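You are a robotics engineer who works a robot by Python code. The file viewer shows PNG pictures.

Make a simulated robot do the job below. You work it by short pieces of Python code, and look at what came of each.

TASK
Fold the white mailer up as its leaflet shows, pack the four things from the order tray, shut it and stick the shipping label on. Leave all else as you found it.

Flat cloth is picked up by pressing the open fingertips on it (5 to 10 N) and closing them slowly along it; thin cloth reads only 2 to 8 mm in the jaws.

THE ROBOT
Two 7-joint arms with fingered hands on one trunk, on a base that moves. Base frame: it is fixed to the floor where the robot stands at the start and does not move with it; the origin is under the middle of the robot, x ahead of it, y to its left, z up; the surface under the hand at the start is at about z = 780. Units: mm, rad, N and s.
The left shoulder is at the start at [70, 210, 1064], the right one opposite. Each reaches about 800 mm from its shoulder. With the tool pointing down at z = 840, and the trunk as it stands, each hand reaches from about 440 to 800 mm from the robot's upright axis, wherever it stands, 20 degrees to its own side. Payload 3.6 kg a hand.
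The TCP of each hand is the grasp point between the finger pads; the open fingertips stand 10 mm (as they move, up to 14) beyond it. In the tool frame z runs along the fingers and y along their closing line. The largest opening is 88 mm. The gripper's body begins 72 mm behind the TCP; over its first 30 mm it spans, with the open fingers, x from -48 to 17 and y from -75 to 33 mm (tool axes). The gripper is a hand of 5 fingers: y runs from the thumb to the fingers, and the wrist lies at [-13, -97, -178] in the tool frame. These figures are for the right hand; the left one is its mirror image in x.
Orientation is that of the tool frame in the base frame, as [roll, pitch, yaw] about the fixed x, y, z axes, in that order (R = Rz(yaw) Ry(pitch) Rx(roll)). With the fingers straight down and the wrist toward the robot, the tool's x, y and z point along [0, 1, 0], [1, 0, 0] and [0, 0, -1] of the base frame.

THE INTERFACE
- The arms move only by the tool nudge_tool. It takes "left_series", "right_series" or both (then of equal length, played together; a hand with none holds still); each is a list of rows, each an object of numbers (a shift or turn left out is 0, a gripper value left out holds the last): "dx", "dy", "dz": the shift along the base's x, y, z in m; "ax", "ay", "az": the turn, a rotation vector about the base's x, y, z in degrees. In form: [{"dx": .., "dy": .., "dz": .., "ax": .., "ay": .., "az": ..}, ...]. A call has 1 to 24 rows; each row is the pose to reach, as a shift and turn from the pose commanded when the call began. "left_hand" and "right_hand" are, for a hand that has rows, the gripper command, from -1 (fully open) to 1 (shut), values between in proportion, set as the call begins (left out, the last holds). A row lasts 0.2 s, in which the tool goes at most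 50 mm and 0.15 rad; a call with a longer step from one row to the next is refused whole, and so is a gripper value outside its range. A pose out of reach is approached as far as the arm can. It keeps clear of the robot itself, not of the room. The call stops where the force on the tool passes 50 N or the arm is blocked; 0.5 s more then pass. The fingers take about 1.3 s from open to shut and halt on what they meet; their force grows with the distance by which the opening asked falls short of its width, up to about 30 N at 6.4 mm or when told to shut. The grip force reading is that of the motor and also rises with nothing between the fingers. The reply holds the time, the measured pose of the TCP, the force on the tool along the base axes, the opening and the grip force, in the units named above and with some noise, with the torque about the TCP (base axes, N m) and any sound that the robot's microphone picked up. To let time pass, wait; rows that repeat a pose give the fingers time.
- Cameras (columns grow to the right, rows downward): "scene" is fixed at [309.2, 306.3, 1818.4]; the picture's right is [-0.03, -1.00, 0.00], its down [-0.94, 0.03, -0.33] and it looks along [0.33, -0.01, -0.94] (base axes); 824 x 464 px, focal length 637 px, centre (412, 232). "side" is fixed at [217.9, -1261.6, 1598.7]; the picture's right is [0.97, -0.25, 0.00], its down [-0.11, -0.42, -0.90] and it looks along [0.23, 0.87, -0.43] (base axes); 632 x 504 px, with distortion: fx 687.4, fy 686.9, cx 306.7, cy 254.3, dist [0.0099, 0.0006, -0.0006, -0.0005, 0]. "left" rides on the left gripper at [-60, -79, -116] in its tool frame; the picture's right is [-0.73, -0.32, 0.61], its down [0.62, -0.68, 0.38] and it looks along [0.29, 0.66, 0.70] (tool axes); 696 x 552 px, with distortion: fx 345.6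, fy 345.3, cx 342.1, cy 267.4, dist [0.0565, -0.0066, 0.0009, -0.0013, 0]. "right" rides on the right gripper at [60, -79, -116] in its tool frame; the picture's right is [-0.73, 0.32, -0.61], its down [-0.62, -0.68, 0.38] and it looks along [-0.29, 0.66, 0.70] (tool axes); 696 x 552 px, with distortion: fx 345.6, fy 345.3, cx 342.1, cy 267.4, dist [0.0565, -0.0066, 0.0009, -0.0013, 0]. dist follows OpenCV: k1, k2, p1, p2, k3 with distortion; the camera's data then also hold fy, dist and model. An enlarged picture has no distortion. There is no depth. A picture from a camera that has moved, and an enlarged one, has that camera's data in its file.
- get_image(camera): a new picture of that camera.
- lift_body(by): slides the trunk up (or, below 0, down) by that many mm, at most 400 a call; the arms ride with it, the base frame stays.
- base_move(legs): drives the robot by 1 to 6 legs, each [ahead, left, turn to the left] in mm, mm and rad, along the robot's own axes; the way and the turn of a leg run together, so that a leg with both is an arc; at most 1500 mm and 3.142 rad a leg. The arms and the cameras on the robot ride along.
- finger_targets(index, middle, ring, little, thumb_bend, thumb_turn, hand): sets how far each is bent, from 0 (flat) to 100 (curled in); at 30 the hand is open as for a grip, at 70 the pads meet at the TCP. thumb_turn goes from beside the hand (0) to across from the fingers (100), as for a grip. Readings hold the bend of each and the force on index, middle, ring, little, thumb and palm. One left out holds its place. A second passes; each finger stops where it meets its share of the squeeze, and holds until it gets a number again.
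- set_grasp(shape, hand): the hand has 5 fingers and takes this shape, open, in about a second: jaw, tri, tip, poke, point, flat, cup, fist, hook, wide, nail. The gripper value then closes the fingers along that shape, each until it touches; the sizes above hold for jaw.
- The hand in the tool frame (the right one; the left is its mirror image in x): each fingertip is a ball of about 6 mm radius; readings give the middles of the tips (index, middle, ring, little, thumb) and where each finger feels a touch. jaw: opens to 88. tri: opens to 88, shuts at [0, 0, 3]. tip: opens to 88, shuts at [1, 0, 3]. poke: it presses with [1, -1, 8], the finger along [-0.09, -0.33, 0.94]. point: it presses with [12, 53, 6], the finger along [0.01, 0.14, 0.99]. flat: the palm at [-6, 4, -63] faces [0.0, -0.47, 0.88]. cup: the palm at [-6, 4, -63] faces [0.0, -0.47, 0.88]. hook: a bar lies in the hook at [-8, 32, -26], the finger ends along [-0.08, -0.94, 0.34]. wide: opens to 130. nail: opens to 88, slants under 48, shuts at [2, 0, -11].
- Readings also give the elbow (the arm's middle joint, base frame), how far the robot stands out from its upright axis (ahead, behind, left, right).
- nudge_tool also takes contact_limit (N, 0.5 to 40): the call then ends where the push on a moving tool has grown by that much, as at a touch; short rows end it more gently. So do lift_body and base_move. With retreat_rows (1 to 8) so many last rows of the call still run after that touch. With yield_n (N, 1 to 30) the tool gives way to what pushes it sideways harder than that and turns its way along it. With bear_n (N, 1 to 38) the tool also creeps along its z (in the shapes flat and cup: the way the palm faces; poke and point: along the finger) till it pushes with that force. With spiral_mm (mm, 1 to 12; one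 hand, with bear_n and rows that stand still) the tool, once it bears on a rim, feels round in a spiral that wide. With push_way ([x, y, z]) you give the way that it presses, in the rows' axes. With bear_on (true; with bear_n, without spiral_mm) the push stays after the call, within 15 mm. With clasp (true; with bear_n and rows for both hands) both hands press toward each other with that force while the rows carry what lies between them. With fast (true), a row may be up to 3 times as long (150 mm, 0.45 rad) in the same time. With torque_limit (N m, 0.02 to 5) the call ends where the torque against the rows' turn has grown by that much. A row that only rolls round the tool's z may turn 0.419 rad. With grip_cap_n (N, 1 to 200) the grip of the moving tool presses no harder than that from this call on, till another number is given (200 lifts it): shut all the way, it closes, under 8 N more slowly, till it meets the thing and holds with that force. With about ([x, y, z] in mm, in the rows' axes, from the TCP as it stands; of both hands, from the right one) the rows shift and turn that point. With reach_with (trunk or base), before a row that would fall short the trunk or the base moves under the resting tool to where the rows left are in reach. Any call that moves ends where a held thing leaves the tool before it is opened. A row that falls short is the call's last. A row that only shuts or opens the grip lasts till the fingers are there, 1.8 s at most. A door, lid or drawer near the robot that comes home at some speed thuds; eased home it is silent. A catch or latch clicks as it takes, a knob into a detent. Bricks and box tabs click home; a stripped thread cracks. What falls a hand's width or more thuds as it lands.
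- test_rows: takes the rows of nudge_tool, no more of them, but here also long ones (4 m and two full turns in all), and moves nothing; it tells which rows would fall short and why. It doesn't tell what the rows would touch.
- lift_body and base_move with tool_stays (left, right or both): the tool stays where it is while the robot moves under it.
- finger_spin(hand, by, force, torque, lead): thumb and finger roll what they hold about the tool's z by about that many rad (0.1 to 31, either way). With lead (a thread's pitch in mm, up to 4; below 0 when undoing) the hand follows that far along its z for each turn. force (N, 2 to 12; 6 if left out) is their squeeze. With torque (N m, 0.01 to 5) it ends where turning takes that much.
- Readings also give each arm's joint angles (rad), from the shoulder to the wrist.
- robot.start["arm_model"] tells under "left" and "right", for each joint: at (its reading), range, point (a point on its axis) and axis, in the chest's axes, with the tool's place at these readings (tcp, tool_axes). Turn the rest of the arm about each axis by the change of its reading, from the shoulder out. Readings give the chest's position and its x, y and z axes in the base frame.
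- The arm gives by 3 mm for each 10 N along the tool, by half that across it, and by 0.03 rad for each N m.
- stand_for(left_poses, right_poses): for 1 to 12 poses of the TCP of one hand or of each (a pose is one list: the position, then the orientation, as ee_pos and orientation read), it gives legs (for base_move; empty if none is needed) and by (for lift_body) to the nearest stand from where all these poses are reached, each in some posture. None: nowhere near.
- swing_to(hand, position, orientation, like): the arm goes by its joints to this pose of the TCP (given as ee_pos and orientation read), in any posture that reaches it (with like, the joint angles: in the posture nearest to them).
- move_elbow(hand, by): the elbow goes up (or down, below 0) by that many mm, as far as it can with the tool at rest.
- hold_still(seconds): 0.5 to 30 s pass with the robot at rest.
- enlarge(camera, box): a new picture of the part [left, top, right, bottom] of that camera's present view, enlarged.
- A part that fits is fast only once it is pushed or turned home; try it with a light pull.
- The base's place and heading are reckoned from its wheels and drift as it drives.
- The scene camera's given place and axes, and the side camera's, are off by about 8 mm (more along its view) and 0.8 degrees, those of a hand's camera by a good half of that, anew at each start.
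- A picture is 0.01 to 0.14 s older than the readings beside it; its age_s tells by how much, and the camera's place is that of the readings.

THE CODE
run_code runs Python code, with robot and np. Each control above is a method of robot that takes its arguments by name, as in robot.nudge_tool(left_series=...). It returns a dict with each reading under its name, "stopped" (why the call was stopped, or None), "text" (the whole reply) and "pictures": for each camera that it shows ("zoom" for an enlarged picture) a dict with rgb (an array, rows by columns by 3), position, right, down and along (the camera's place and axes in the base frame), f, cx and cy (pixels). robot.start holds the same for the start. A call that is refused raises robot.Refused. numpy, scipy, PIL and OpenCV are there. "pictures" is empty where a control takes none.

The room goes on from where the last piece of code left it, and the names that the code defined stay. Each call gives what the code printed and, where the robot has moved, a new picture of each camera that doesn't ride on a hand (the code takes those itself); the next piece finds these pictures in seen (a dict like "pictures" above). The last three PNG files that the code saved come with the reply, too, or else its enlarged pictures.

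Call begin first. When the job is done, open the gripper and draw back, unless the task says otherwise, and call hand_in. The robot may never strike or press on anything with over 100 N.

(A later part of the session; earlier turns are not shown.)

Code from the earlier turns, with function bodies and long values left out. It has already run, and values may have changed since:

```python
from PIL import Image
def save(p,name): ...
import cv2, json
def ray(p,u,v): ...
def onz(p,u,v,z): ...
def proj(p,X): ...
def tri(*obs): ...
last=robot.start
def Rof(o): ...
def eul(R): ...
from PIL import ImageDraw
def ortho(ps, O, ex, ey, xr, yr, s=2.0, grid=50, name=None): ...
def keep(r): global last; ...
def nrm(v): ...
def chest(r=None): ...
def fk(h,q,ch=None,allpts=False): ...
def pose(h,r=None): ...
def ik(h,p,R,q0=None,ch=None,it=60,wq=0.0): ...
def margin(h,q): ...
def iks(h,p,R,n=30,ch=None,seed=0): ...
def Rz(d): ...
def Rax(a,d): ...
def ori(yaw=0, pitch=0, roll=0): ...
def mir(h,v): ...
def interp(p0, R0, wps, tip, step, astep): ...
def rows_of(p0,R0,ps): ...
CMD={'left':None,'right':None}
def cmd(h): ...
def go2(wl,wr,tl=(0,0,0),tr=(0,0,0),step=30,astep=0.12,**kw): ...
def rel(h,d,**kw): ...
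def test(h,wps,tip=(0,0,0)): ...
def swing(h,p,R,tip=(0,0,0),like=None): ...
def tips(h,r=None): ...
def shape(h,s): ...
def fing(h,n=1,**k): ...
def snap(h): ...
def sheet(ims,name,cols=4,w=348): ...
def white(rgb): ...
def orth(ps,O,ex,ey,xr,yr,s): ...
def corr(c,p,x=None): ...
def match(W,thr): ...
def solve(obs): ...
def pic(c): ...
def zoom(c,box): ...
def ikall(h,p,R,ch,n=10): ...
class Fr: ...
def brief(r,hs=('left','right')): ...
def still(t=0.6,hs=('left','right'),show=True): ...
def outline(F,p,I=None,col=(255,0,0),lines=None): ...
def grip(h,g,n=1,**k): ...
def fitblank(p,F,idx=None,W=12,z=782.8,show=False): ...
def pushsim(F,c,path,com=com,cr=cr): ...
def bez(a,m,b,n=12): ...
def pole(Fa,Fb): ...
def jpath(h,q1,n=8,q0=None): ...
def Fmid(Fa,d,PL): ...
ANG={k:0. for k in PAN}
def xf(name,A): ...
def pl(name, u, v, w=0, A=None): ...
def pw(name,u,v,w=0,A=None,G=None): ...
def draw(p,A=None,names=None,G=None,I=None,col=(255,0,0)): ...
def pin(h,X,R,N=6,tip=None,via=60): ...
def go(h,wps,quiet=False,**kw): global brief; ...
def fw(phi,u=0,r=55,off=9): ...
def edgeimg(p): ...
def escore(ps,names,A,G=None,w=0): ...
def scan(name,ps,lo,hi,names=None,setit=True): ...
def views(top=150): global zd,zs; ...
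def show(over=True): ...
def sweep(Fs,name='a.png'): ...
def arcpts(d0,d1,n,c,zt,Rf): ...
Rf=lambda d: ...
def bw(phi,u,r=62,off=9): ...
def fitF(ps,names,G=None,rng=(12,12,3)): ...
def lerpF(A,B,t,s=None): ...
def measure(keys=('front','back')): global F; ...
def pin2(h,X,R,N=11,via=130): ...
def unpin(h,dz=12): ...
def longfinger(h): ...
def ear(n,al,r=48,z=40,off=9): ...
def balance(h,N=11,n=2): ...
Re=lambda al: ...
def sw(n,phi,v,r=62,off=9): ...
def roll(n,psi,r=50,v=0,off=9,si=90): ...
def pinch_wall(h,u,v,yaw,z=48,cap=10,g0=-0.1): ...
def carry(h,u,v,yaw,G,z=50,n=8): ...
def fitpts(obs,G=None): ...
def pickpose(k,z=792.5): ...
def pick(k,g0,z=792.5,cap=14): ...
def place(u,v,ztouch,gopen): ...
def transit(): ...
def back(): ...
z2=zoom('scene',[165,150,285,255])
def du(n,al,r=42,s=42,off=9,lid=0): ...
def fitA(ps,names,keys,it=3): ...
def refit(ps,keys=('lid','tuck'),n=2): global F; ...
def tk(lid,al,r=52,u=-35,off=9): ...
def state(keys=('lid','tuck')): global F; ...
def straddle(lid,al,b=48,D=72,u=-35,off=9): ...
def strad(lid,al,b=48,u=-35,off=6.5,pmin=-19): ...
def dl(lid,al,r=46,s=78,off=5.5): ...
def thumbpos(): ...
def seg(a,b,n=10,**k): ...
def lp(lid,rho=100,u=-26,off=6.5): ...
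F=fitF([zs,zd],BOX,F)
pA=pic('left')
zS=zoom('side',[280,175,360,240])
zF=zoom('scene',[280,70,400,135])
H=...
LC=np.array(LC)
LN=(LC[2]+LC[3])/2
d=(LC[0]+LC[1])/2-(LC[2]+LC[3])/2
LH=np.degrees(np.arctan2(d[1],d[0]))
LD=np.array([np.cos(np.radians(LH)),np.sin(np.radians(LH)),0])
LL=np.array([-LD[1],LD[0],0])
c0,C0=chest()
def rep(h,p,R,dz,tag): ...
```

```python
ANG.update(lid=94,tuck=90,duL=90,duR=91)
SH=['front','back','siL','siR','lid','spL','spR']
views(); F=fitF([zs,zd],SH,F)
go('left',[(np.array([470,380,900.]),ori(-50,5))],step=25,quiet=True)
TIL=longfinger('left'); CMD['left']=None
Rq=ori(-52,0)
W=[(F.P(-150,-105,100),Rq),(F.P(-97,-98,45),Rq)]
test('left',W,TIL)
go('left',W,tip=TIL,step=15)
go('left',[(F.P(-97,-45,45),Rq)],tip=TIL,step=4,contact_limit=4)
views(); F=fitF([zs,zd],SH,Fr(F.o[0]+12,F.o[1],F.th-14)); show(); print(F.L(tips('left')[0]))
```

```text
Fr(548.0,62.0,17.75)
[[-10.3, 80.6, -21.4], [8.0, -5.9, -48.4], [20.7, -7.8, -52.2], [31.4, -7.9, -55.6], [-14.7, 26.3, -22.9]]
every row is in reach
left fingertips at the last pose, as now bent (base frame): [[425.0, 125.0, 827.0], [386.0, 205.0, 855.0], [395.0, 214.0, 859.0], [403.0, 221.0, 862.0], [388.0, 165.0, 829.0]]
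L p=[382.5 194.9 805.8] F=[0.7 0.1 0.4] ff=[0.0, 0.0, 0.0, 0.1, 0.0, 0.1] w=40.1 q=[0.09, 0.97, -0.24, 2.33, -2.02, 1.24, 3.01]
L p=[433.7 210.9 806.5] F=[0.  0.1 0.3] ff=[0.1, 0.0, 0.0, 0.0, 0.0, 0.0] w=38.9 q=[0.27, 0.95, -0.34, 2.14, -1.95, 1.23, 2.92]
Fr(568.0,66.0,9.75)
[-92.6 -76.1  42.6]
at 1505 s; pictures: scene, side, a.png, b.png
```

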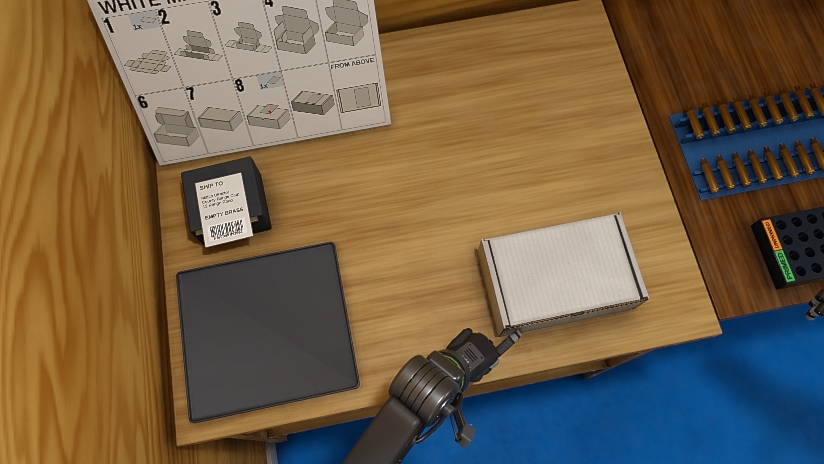

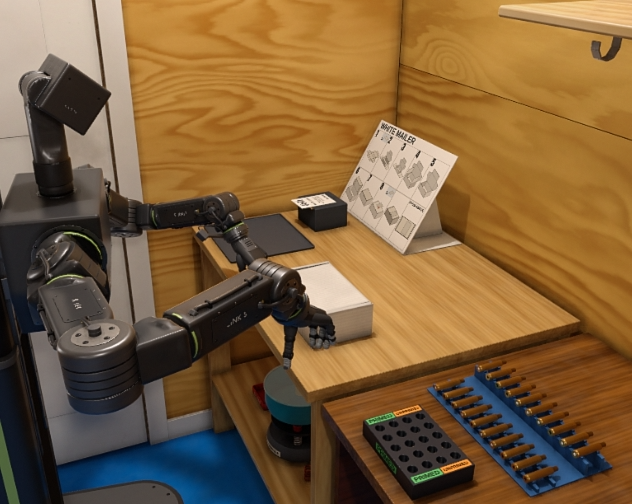

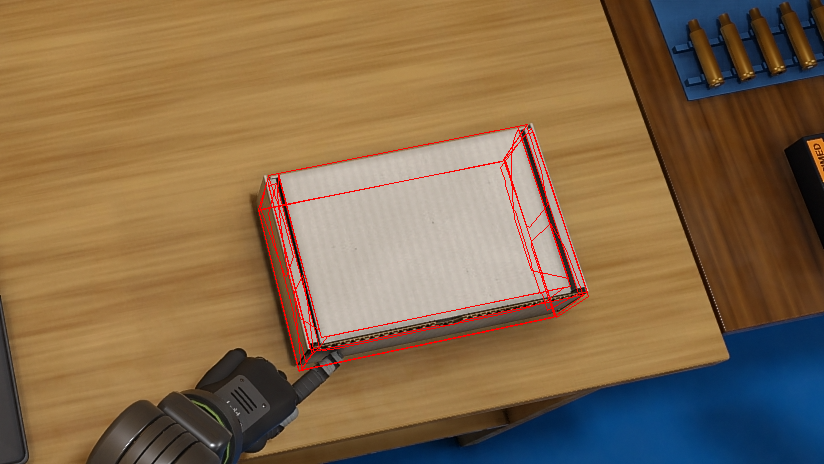

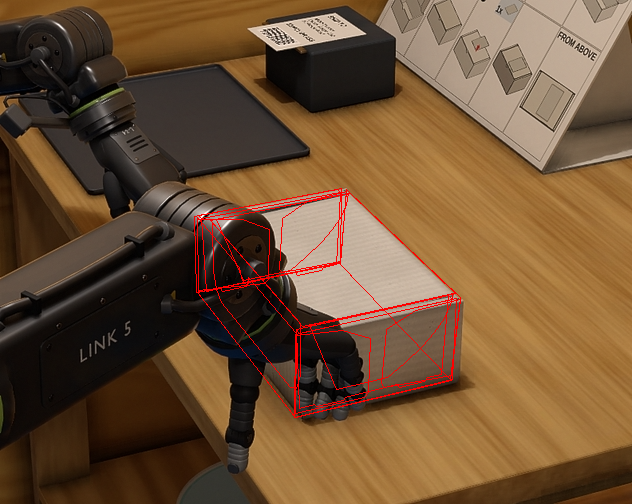

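```python
for k in range(4):
    a=np.radians(F.th+42); p,R=cmd('left')
    go('left',[(p+26*np.array([np.cos(a),np.sin(a),0]),R)],step=4,contact_limit=4,quiet=True)
    views(); F=fitF([zs,zd],SH,Fr(F.o[0]+8,F.o[1]+3,F.th-8)); print(F.L(tips('left')[0]))
    if F.th<-20 or F.L(tips('left')[0])[0]<-107: break
show()
```

```text
Fr(575.5,69.0,5.88)
[-100.9  -75.6   40.3]
Fr(587.5,66.0,2.38)
[-112.7  -73.4   48.6]
at 1510 s; pictures: scene, side, a.png, b.png
```

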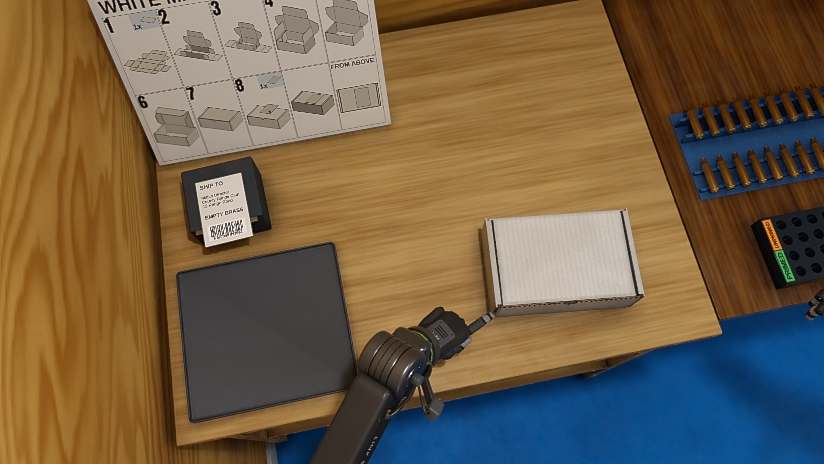

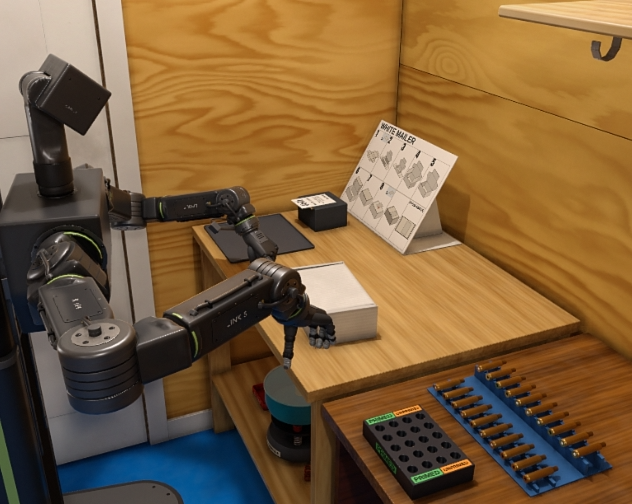

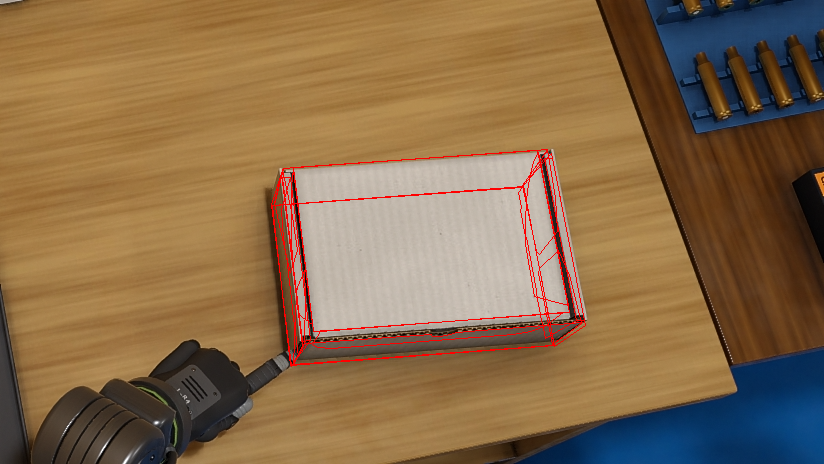

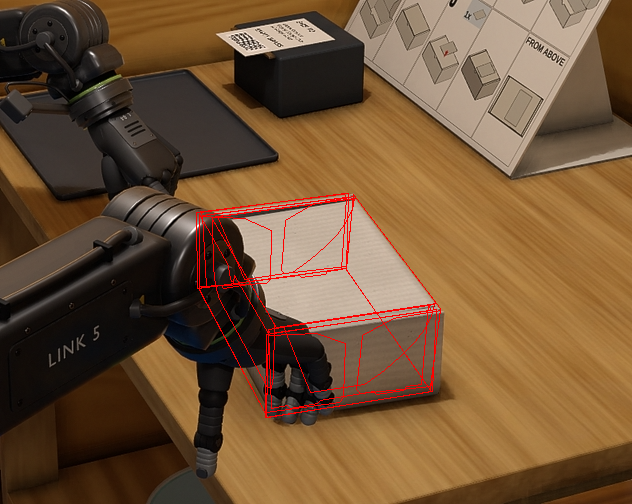

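```python
rel('left',[-12,15,0],step=5,quiet=True)
TI=longfinger('right'); CMD['right']=None
Ll=ori(-72,0); Rr=ori(70,0)
go('left',[(F.P(-160,-70,50),ori(-60,0)),(F.P(-145,0,42),Ll)],tip=TIL,step=15)
go('right',[(F.P(200,-30,90),ori(60,0)),(F.P(145,0,42),Rr)],tip=TI,step=15)
for d in (126,122,119.5,117.5,115.5,113.5):
    r=go2([(F.P(-d,0,42),Ll)],[(F.P(d,0,42),Rr)],TIL,TI,step=3)
    print(d,F.L(tips('left')[0]),F.L(tips('right')[0]))
    if min(r['left_finger forces'][0],r['right_finger forces'][0])>1.5: break
dcl=d
views(); show()
```

```text
[[10.6, 80.9, -21.8], [-7.7, -6.3, -48.6], [-21.7, -8.1, -51.3], [-31.6, -8.3, -56.9], [15.6, 25.4, -23.7]]
L p=[565.6 292.4 803.2] F=[ 0.6 -0.6  0.6] ff=[0.0, 0.1, 0.1, 0.0, 0.0, 0.1] w=40.1 q=[0.95, 0.87, -0.86, 1.25, -1.44, 1.31, 2.06]
R p=[ 575.6 -160.4  804.5] F=[-0.4 -0.2  0.5] ff=[0.0, 0.1, 0.0, 0.1, 0.0, 0.0] w=39.7 q=[1.57, 0.75, -1.9, 1.4, 2.13, -0.74, -0.86]
L p=[567.6 272.9 803.6] F=[-0.5  0.1  0.4] ff=[0.0, 0.0, 0.0, 0.1, 0.1, 0.0] w=40.1 q=[0.99, 0.87, -0.95, 1.3, -1.41, 1.24, 2.11]
R p=[ 574.6 -141.   802.4] F=[ 0.4  0.  -0.3] ff=[0.1, 0.1, 0.0, 0.0, 0.0, 0.1] w=39.7 q=[1.57, 0.71, -1.91, 1.41, 2.1, -0.72, -0.81]
126 [-127.2    1.5   41.5] [127.3  -0.6  41.1]
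L p=[567.4 269.1 802.3] F=[0.8 0.  0.6] ff=[0.0, 0.1, 0.0, 0.1, 0.0, 0.0] w=40.1 q=[0.99, 0.87, -0.95, 1.31, -1.42, 1.24, 2.12]
R p=[ 575.1 -137.1  802.5] F=[ 0.3 -1.9 -0.4] ff=[1.1, 0.0, 0.0, 0.0, 0.0, 0.0] w=40.9 q=[1.57, 0.7, -1.91, 1.41, 2.1, -0.72, -0.8]
122 [-123.4    1.1   40.2] [122.8   0.5  40.4]
L p=[566.8 265.9 804.6] F=[-1.   4.6  1.5] ff=[5.6, 0.0, 0.0, 0.1, 0.0, 0.1] w=38.5 q=[0.99, 0.87, -0.95, 1.31, -1.42, 1.23, 2.13]
R p=[ 574.  -135.2  802.4] F=[-0.1 -5.  -1. ] ff=[5.2, 0.0, 0.0, 0.0, 0.0, 0.0] w=42.4 q=[1.57, 0.7, -1.91, 1.41, 2.09, -0.72, -0.79]
119.5 [-122.5    1.1   42.8] [120.8   1.5  42.2]
at 1526 s; pictures: scene, side, a.png, b.png
```

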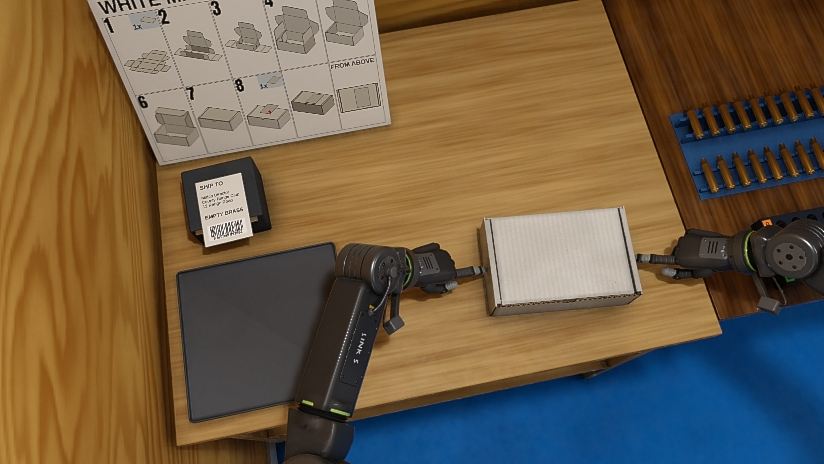

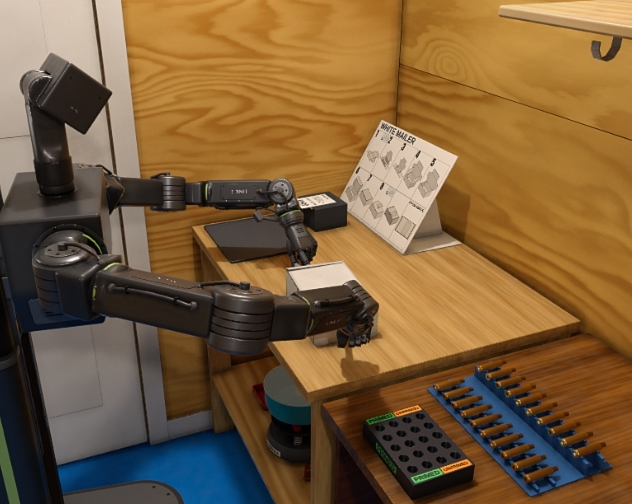

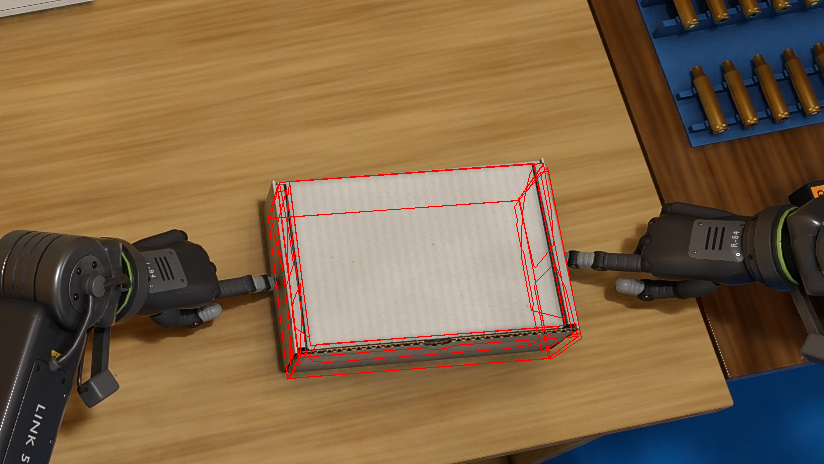

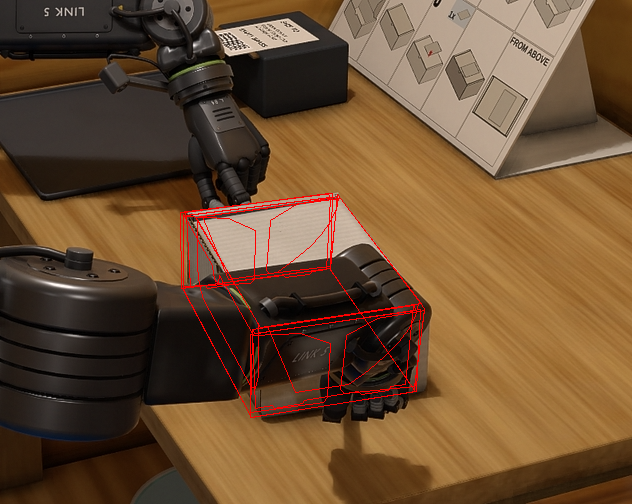

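```python
G=Fr(580,105,-25); dcl=120.4
ts=np.linspace(0,1,22)
Gs=[Fr(*(np.array([F.o[0],F.o[1],F.th])*(1-t)+np.array([G.o[0],G.o[1],G.th])*t)) for t in ts]
go2([(g.P(-dcl,0,42),ori(-72-10*t,0)) for g,t in zip(Gs,ts)],[(g.P(dcl,0,42),ori(70-18*t,0)) for g,t in zip(Gs,ts)],TIL,TI,step=10)
go2([(G.P(-126,0,42),None),(G.P(-150,0,44),None)],[(G.P(126,0,42),None),(G.P(150,0,44),None)],TIL,TI,step=3)
go2([(G.P(-220,-50,130),ori(-60,10))],[(G.P(220,-20,140),ori(45,0))],TIL,TI,step=20)
views(); F=fitF([zs,zd],SH,G); show()
```

```text
L p=[628.1 298.7 802.7] F=[ 1.7  6.1 -0.3] ff=[5.4, 0.1, 0.0, 0.0, 0.0, 0.0] w=39.3 q=[1.34, 0.56, -1.41, 0.51, -1.04, 1.39, 1.55]
R p=[489.1 -77.1 803. ] F=[-2.7 -6.2 -0.5] ff=[6.0, 0.0, 0.0, 0.0, 0.1, 0.0] w=42.6 q=[1.72, 0.73, -2.11, 1.96, 1.13, -0.53, 0.57]
L p=[634.1 306.3 804.5] F=[ 0.  -0.2 -0.8] ff=[0.1, 0.0, 0.0, 0.0, 0.1, 0.0] w=39.5 q=[1.42, 0.44, -1.89, 0.24, -0.57, 1.43, 1.37]
R p=[481.6 -86.  803.6] F=[-0.6  0.5 -0.2] ff=[0.0, 0.0, 0.1, 0.1, 0.0, 0.1] w=39.1 q=[1.71, 0.76, -2.12, 1.98, 1.12, -0.53, 0.56]
left hand out of reach, approached as far as the arm can: row 5 (row 5: joint 6 at its end (1 is at the shoulder); short by 4.0 mm and 0.0 rad)
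L p=[596.5 394.7 877.2] F=[ 0.5 -0.2  0. ] ff=[0.1, 0.1, 0.1, 0.1, 0.0, 0.0] w=39.5 q=[1.6, 1.0, -1.87, 0.92, -0.56, 1.12, 1.71]
R p=[ 419.9 -151.4  900.2] F=[0.2 0.2 0.1] ff=[0.0, 0.0, 0.0, 0.0, 0.1, 0.1] w=39.3 q=[1.99, 1.14, -2.1, 2.33, 1.28, -0.75, 0.53]
Fr(572.0,107.0,-17.00)
at 1536 s; pictures: scene, side, a.png, b.png
```

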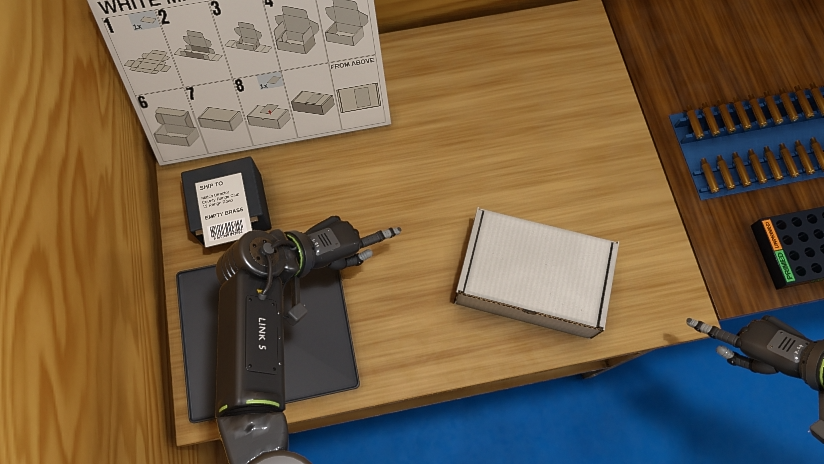

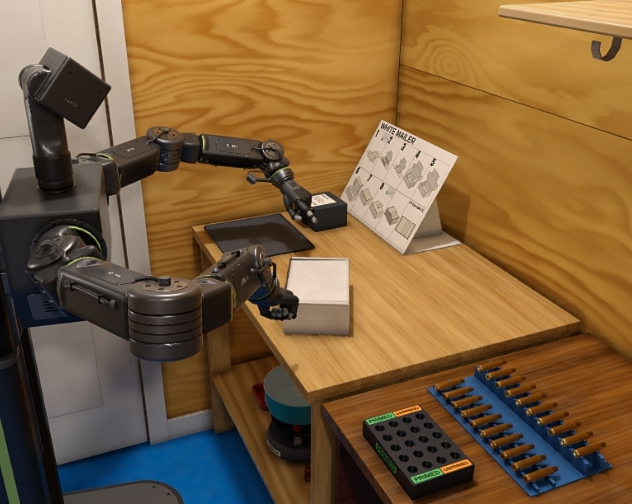

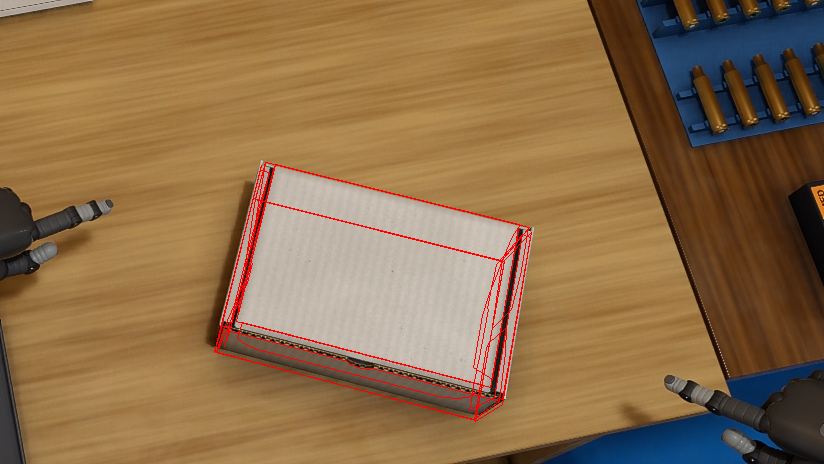

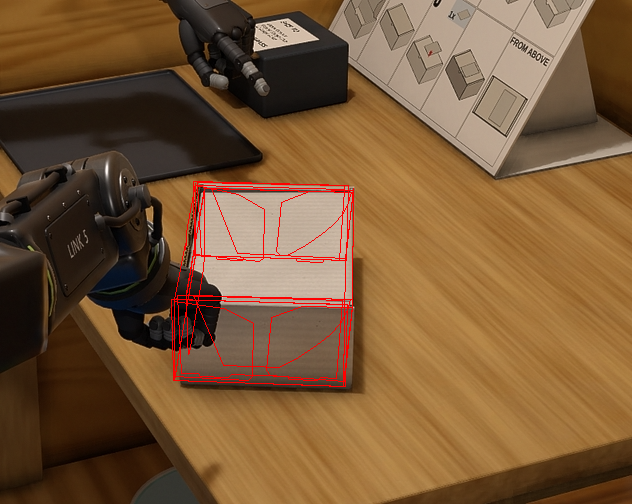

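```python
go('right',[(np.array([450,-230,930.]),ori(40,0))],step=20,quiet=True)
go('left',[(np.array([560,430,950.]),ori(-20,25))],step=20)
shape('left','jaw'); shape('left','jaw'); r=grip('left',0.3,n=2); print(r['left_grip_width'],r['left_fingertips']); CMD['left']=None
RP=ori(LH,62); PG=LN+11*LD-3*LL
W=[(np.array([560,520,950.]),ori(5,55)),(PG-60*LD+[0,0,50],RP),(PG-40*LD,RP),(PG,RP),(PG-60*LD+[0,0,70],RP),(np.array([560,330,950.]),ori(-10,65)),(F.P(20,-47,150),F.R(0,65)),(F.P(20,-47,98),F.R(0,78))]
r=test('left',W)
q=np.array(last['left_joint angles'])
for p,R in W:
    q,e,a=ik('left',p,R,q); P,RR,pts,_=fk('left',q,None,True); print(np.round(q,2),round(e,1),margin('left',q).min().round(2),pts[3].round(),pts[5].round())
```

```text
L p=[558.4 431.  950.4] F=[ 0.8 -0.3 -0.4] ff=[0.1, 0.1, 0.0, 0.1, 0.0, 0.0] w=39.5 q=[1.88, 1.51, -1.97, 1.68, -1.17, 0.43, 2.69]
31.2 [[-5.0, 20.8, 3.4], [8.9, 21.2, 2.8], [22.8, 21.9, -0.8], [36.2, 22.6, -9.3], [-0.4, -21.9, 3.1]]
every row is in reach
left fingertips at the last pose, as now bent (base frame): [[527.0, 93.0, 900.0], [531.0, 106.0, 900.0], [532.0, 120.0, 902.0], [527.0, 136.0, 905.0], [519.0, 101.0, 858.0]]
[ 1.7  1.6 -2.1  1.7 -1.2 -0.5  2.7] 0.0 0.29 [  88.  517. 1084.] [358. 515. 973.]
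[ 1.6  1.4 -2.2  1.4 -1.2 -0.8  3. ] 0.0 0.02 [ 159.  504. 1078.] [390. 549. 903.]
[ 0.6  1.2 -1.   1.1 -1.6 -0.6  3. ] 2.2 0.0 [157. 486. 989.] [409. 549. 854.]
[ 0.8  1.1 -1.2  1.  -1.5 -0.6  3. ] 10.4 0.0 [192. 474. 994.] [440. 551. 859.]
[ 0.7  1.4 -1.2  1.4 -1.3 -0.6  2.9] 0.0 0.13 [ 129.  509. 1050.] [390. 549. 923.]
[ 0.7  1.4 -1.2  2.  -1.2 -0.7  2.5] 0.0 0.51 [ 127.  509. 1049.] [363. 377. 937.]
[ 0.7  0.9 -1.3  2.2 -0.9 -1.   1.8] 0.0 0.29 [214. 439. 948.] [332. 173. 920.]
[ 0.6  0.8 -1.3  1.9 -1.5 -1.   2.1] 0.0 0.37 [201. 414. 906.] [339. 170. 823.]
at 1543 s; pictures: scene, side
```

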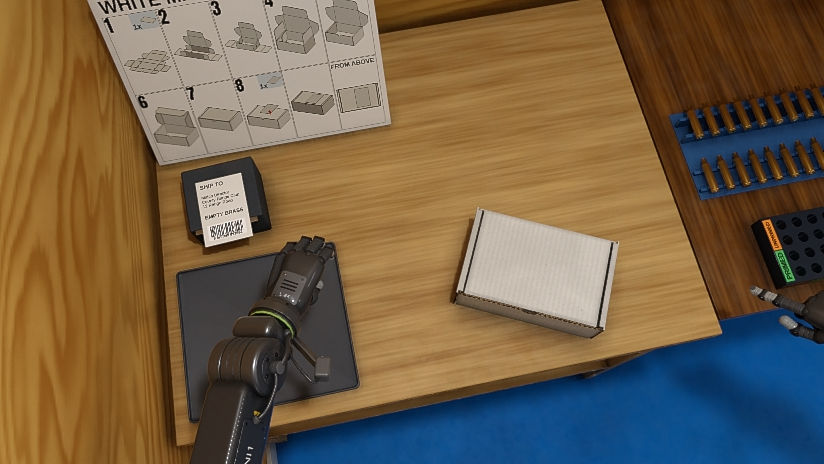

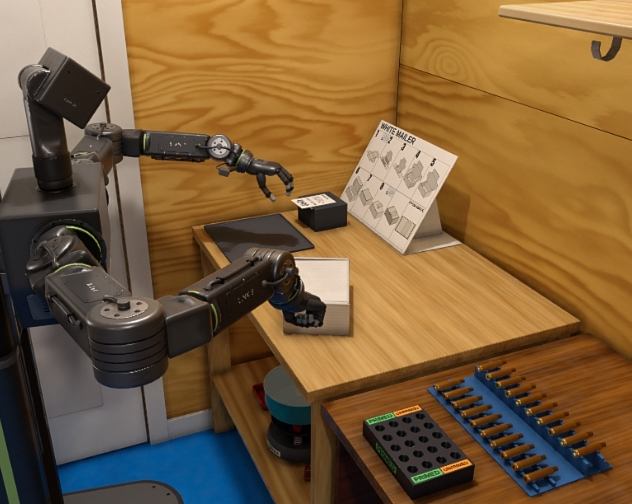

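```python
p1,R1=np.array([570,500,960.]),ori(5,58)
q1,e,a=ik('left',p1,R1,[0.6,0.9,-0.3,1.5,-0.5,-0.1,1.1]); print(q1,e); jpath('left',q1)
q=q1
for p,R in W[1:]:
    q,e,a=ik('left',p,R,q); P,RR,pts,_=fk('left',q,None,True); print(np.round(q,2),round(e,1),margin('left',q).min().round(2),pts[3].round(),pts[5].round())
```

```text
[-0.2  1.1  0.2  1.7 -0.3 -0.1  1.4] 0.00017733546346444053
[556.8 430.3 953.1] elbow [ 116.9  514.5 1099.8] wrist [ 408.   497.3 1073.6]
[581.7 388.8 974.7] elbow [ 136.9  510.8 1095.5] wrist [ 426.2  471.3 1075.5]
[601.  351.3 990.4] elbow [ 153.6  506.2 1080.2] wrist [ 440.   447.1 1068.2]
[ 614.2  329.1 1000.9] elbow [ 162.6  501.1 1056. ] wrist [ 446.6  430.4 1053.8]
[ 621.4  331.  1005.1] elbow [ 160.4  496.1 1026.3] wrist [ 444.4  425.6 1034.8]
[620.5 361.8 999.8] elbow [145.1 491.4 995.8] wrist [ 431.9  435.3 1012.8]
[606.  420.3 983.6] elbow [116.3 486.9 969.5] wrist [407.  459.3 990.5]
[570. 500. 960.] elbow [ 75.7 482.4 952.7] wrist [367.5 494.8 972. ]
[ 0.1  0.8  0.2  1.4 -0.5  0.1  1.2] 0.0 1.17 [121. 434. 891.] [390. 549. 903.]
[ 0.3  0.7  0.3  1.1 -0.6  0.3  1.1] 0.0 1.06 [159. 403. 873.] [409. 553. 853.]
[ 0.5  0.6  0.2  0.8 -0.6  0.4  1. ] 0.0 0.8 [210. 397. 895.] [448. 562. 853.]
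[ 0.1  0.8  0.2  1.4 -0.5  0.1  1.3] 0.0 1.12 [117. 445. 903.] [390. 549. 923.]
[-0.1  0.8  0.1  2.  -0.5 -0.1  1.4] 0.0 0.52 [ 81. 437. 889.] [363. 377. 937.]
[ 0.1  0.6 -0.5  2.2 -0.7 -0.5  1.1] 0.0 0.29 [123. 358. 831.] [332. 173. 920.]
[-0.2 -0.2  0.1  1.9 -1.2  0.5  1.1] 0.0 0.17 [ 49. 140. 797.] [339. 170. 823.]
at 1543 s; pictures: none, as the robot has not moved
```

```python
swing('left',p1,R1,like=q1)
go('left',[(PG-60*LD+[0,0,50],RP)],step=15)
go('left',[(PG-40*LD,RP)],step=5,contact_limit=4)
print(last['left_elbow'], tips('left'))
zS2=zoom('side',[200,160,360,288]); save(zS2,'a.png'); pA=pic('left'); I=Image.fromarray(pA['rgb']); d=ImageDraw.Draw(I); uv=proj(pA,LC); d.line([tuple(x) for x in np.r_[uv,uv[:1]]],fill=(255,0,0)); I.save('b.png')
z3=zoom('scene',[160,160,300,290]); save(z3,'c.png')
```

```text
L p=[569.4 500.6 959.8] F=[0.1 0.5 0.7] ff=[0.1, 0.0, 0.1, 0.0, 0.2, 0.0] w=31.2 q=[-0.17, 1.07, 0.24, 1.75, -0.25, -0.14, 1.33]
L p=[590.  578.2 905.5] F=[ 0.1 -0.2  0.3] ff=[0.1, 0.1, 0.1, 0.0, 0.1, 0.0] w=31.2 q=[0.09, 0.81, 0.25, 1.37, -0.4, 0.11, 1.17]
L p=[610.7 583.4 855.9] F=[-0.3  0.1  0. ] ff=[0.1, 0.1, 0.0, 0.0, 0.1, 0.1] w=31.2 q=[0.24, 0.68, 0.24, 1.12, -0.45, 0.28, 1.03]
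[154.2, 410.1, 873.2] [[624.2 581.4 872.7]
 [620.8 594.9 873.3]
 [615.  607.4 874.9]
 [605.1 619.3 880.1]
 [603.5 581.3 835.1]]
at 1552 s; pictures: scene, side, a.png, b.png, c.png
```

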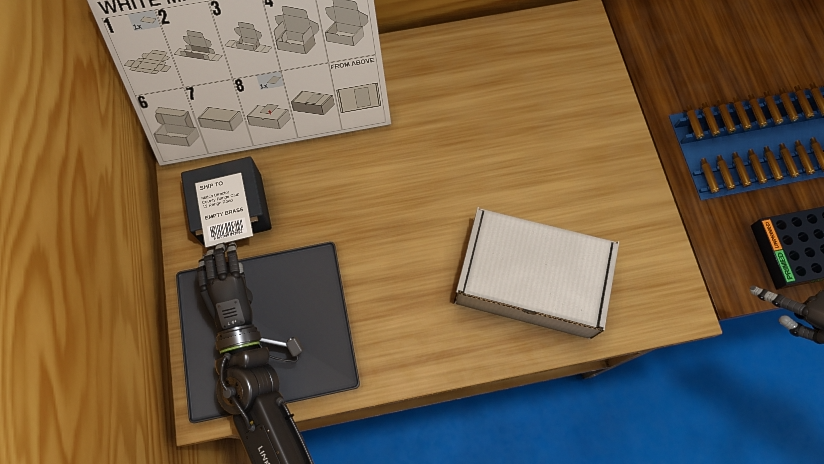

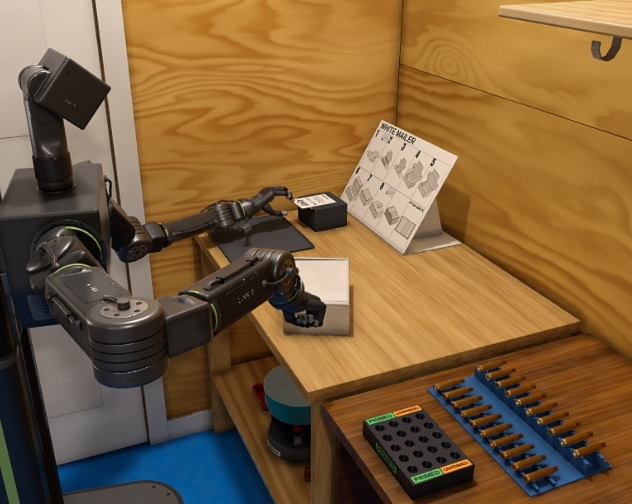

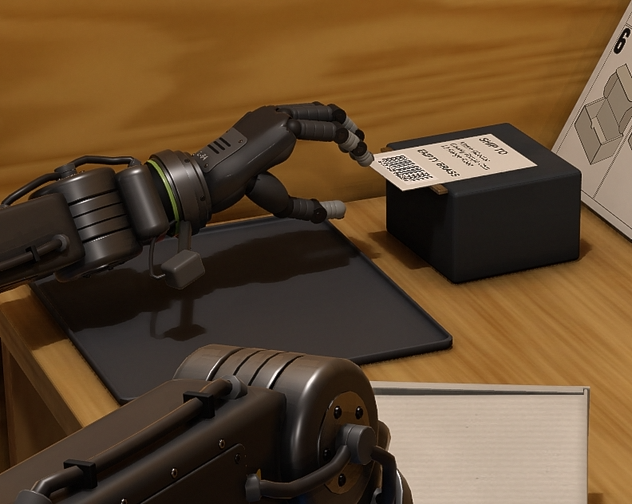

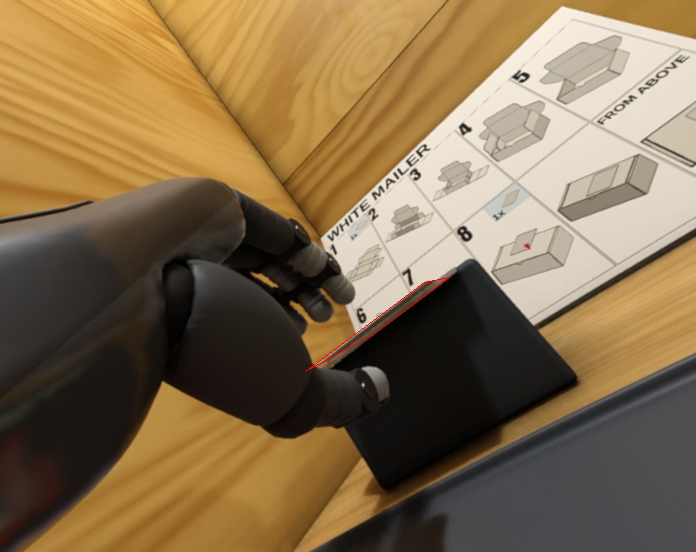

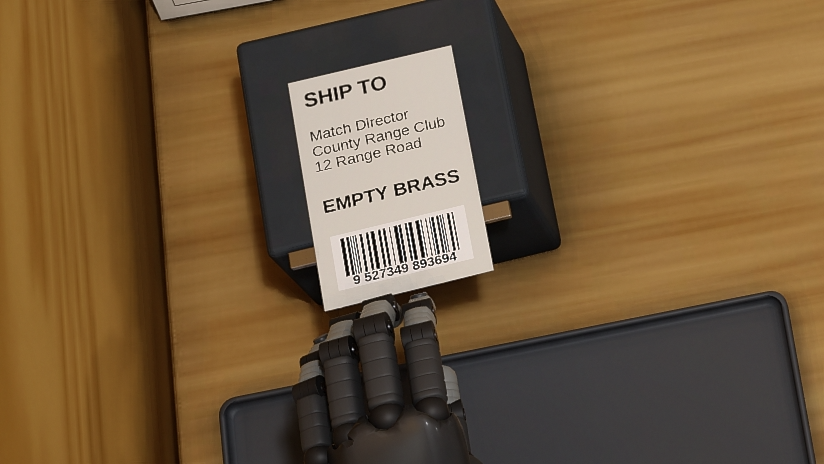

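```python
RP=ori(LH,66); PG=LN+13*LD-3*LL+[0,0,1.5]
go('left',[(PG-30*LD,RP)],step=4,astep=0.02,contact_limit=4)
go('left',[(PG,RP)],step=3,contact_limit=3)
def lt(): return np.round((tips('left')-LN)@np.array([LD,LL,[0,0,1]]).T,1)
print(lt())
r=grip('left',1,n=3,grip_cap_n=8); brief(r,('left',)); print(lt(),r['left_grasp_force'])
zS2=zoom('side',[250,175,350,255]); save(zS2,'a.png'); pA=pic('left'); save(pA,'b.png')
z3=zoom('scene',[160,160,300,290]); save(z3,'c.png')
```

```text
L p=[622.5 584.9 856.8] F=[-0.4  0.7  0.1] ff=[0.1, 0.0, 0.1, 0.0, 0.0, 0.1] w=31.2 q=[0.33, 0.62, 0.29, 1.01, -0.46, 0.39, 0.94]
L p=[650.6 593.1 857.8] F=[0.9 1.1 0.4] ff=[0.0, 0.0, 0.0, 0.1, 0.0, 0.0] w=31.2 q=[0.51, 0.62, 0.25, 0.79, -0.47, 0.48, 0.89]
[[ 24.5  -8.3  20.4]
 [ 24.1   5.6  21. ]
 [ 21.   19.1  22.4]
 [ 13.6  32.9  27. ]
 [  6.8  -3.9 -18.5]]
L p=[650.3 592.5 858. ] F=[ 0.3 -0.   1.2] ff=[5.2, 2.9, 2.1, 0.0, 7.8, 0.1] w=0.0 q=[0.51, 0.62, 0.25, 0.78, -0.47, 0.48, 0.89]
[[17.8 -9.7  3.3]
 [16.9  5.7  5. ]
 [14.9 20.   5.3]
 [ 2.2 32.   7.5]
 [12.  -4.3 -4.1]] 8.6
at 1558 s; pictures: scene, side, a.png, b.png, c.png
```

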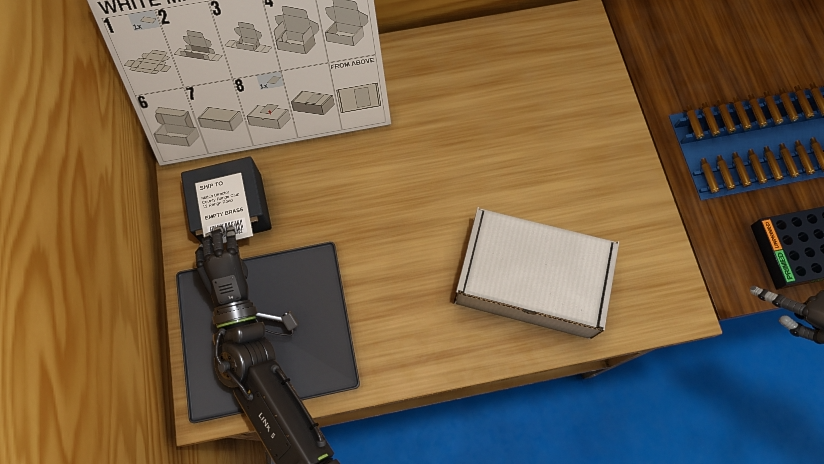

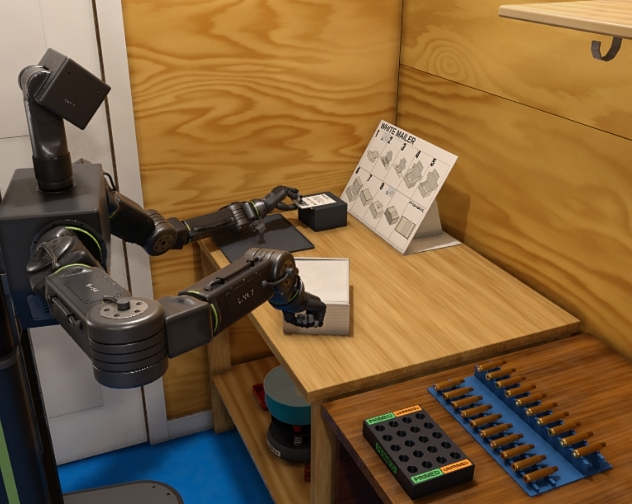

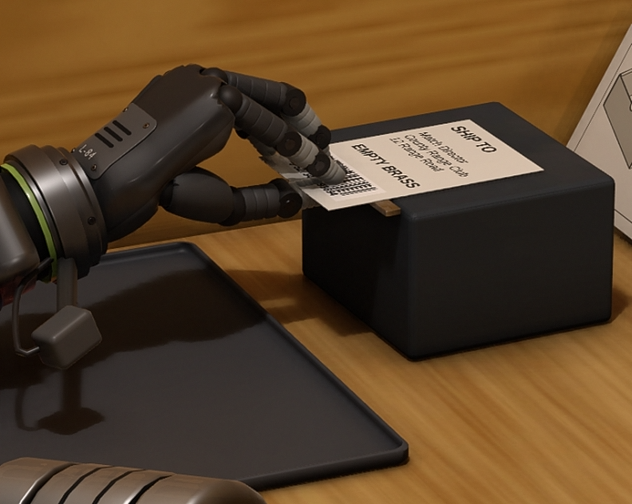

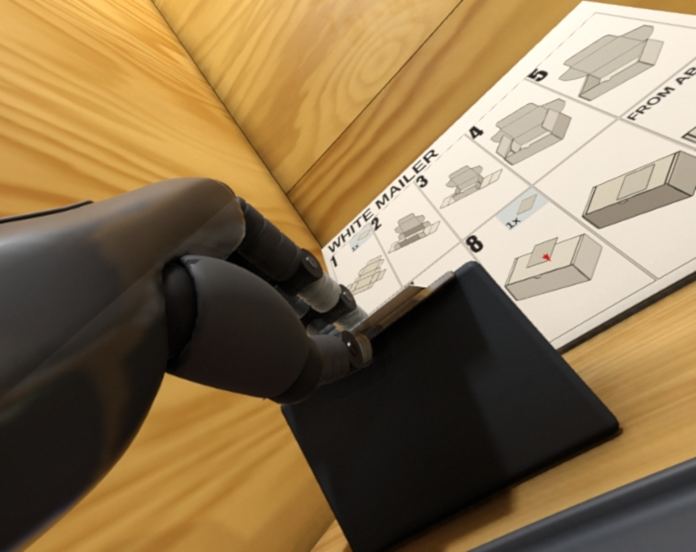

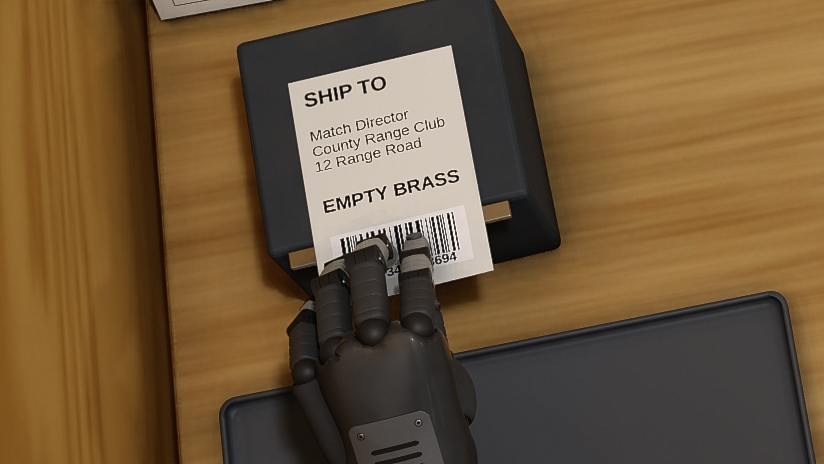

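```python
CMD['left']=None
for k in range(5):
    r=rel('left',-2.0*LD+[0,0,1.2],step=1.2,quiet=True)
    print(r['left_wrist_force'],r['left_finger forces'],r['stopped'],lt()[[0,1,4]].tolist(),[l for l in r['text'].split('\n') if 'sound' in l.lower()])
    if np.linalg.norm(r['left_wrist_force'])>9 or r['stopped']: break
zS2=zoom('side',[250,175,350,255]); save(zS2,'a.png'); pA=pic('left'); save(pA,'b.png')
z3=zoom('scene',[160,160,300,290]); save(z3,'c.png')
```

```text
[3.2, 0.4, 2.8] [5.2, 2.6, 2.5, 0.0, 8.0, 0.0] None [[17.8, -9.9, 4.5], [16.4, 5.9, 4.9], [11.6, -4.1, -4.2]] []
[7.1, 2.2, 0.6] [4.8, 1.9, 2.2, 0.0, 8.1, 0.1] None [[17.3, -9.9, 4.2], [17.0, 5.7, 4.7], [11.0, -4.1, -4.5]] []
[0.7, -0.4, 1.7] [5.2, 2.1, 1.9, 0.0, 8.3, 0.0] None [[13.0, -8.8, 5.8], [12.0, 5.7, 7.4], [6.1, -5.6, -3.0]] []
[0.9, 0.2, 1.5] [5.0, 1.9, 1.8, 0.0, 8.0, 0.1] None [[11.2, -7.9, 7.8], [10.2, 6.6, 9.4], [4.3, -4.7, -1.0]] []
[-0.3, -0.4, 0.1] [4.8, 1.7, 1.5, 0.0, 7.4, 0.0] None [[7.9, -9.4, 9.4], [6.9, 5.1, 11.1], [1.0, -6.2, 0.7]] []
at 1562 s; pictures: scene, side, a.png, b.png, c.png
```

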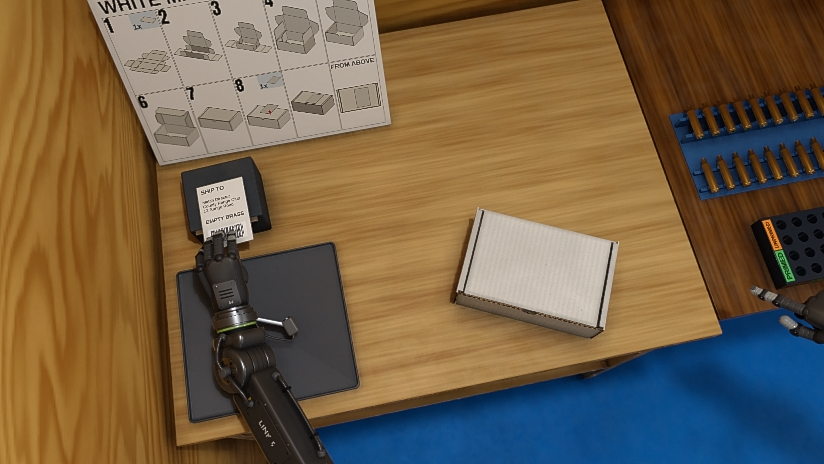

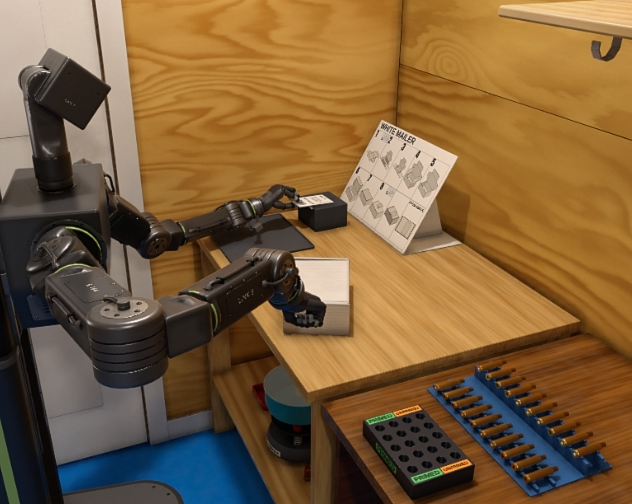

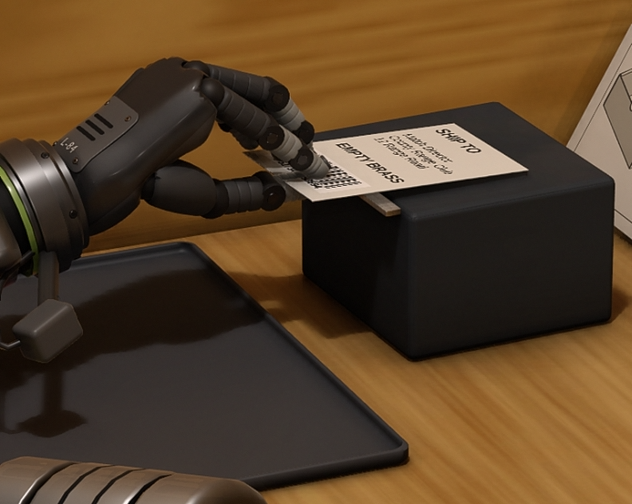

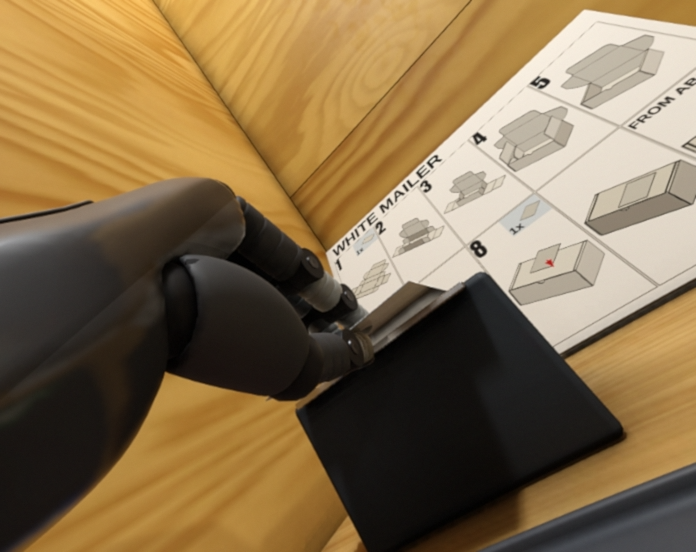

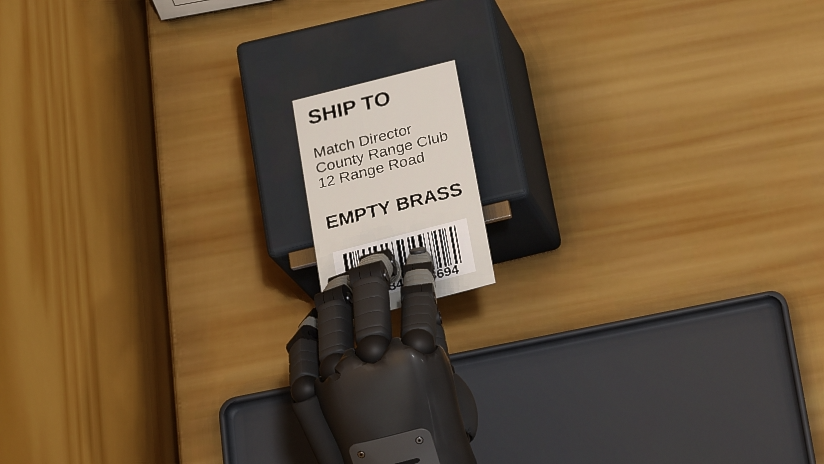

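```python
p,R=cmd('left')
go('left',[(p+[0,0,25]-3*LD,ori(LH,71)),(p+[0,0,55]-6*LD,ori(LH,78))],step=3,astep=0.02)
print(lt())
zS2=zoom('side',[240,155,350,243]); save(zS2,'a.png'); pA=pic('left'); save(pA,'b.png')
z3=zoom('scene',[150,150,290,280]); save(z3,'c.png')
```

```text
L p=[635.6 589.3 916.1] F=[0.2 0.6 0.3] ff=[4.8, 0.7, 0.9, 0.1, 6.4, 0.1] w=0.0 q=[0.46, 0.57, 0.38, 0.93, -0.42, 0.56, 0.81]
[[  2.2  -8.3  63.3]
 [  0.8   5.1  62.9]
 [ -3.   19.3  63. ]
 [-13.6  32.   63.6]
 [ -1.1  -5.7  56.2]]
at 1566 s; pictures: scene, side, a.png, b.png, c.png
```

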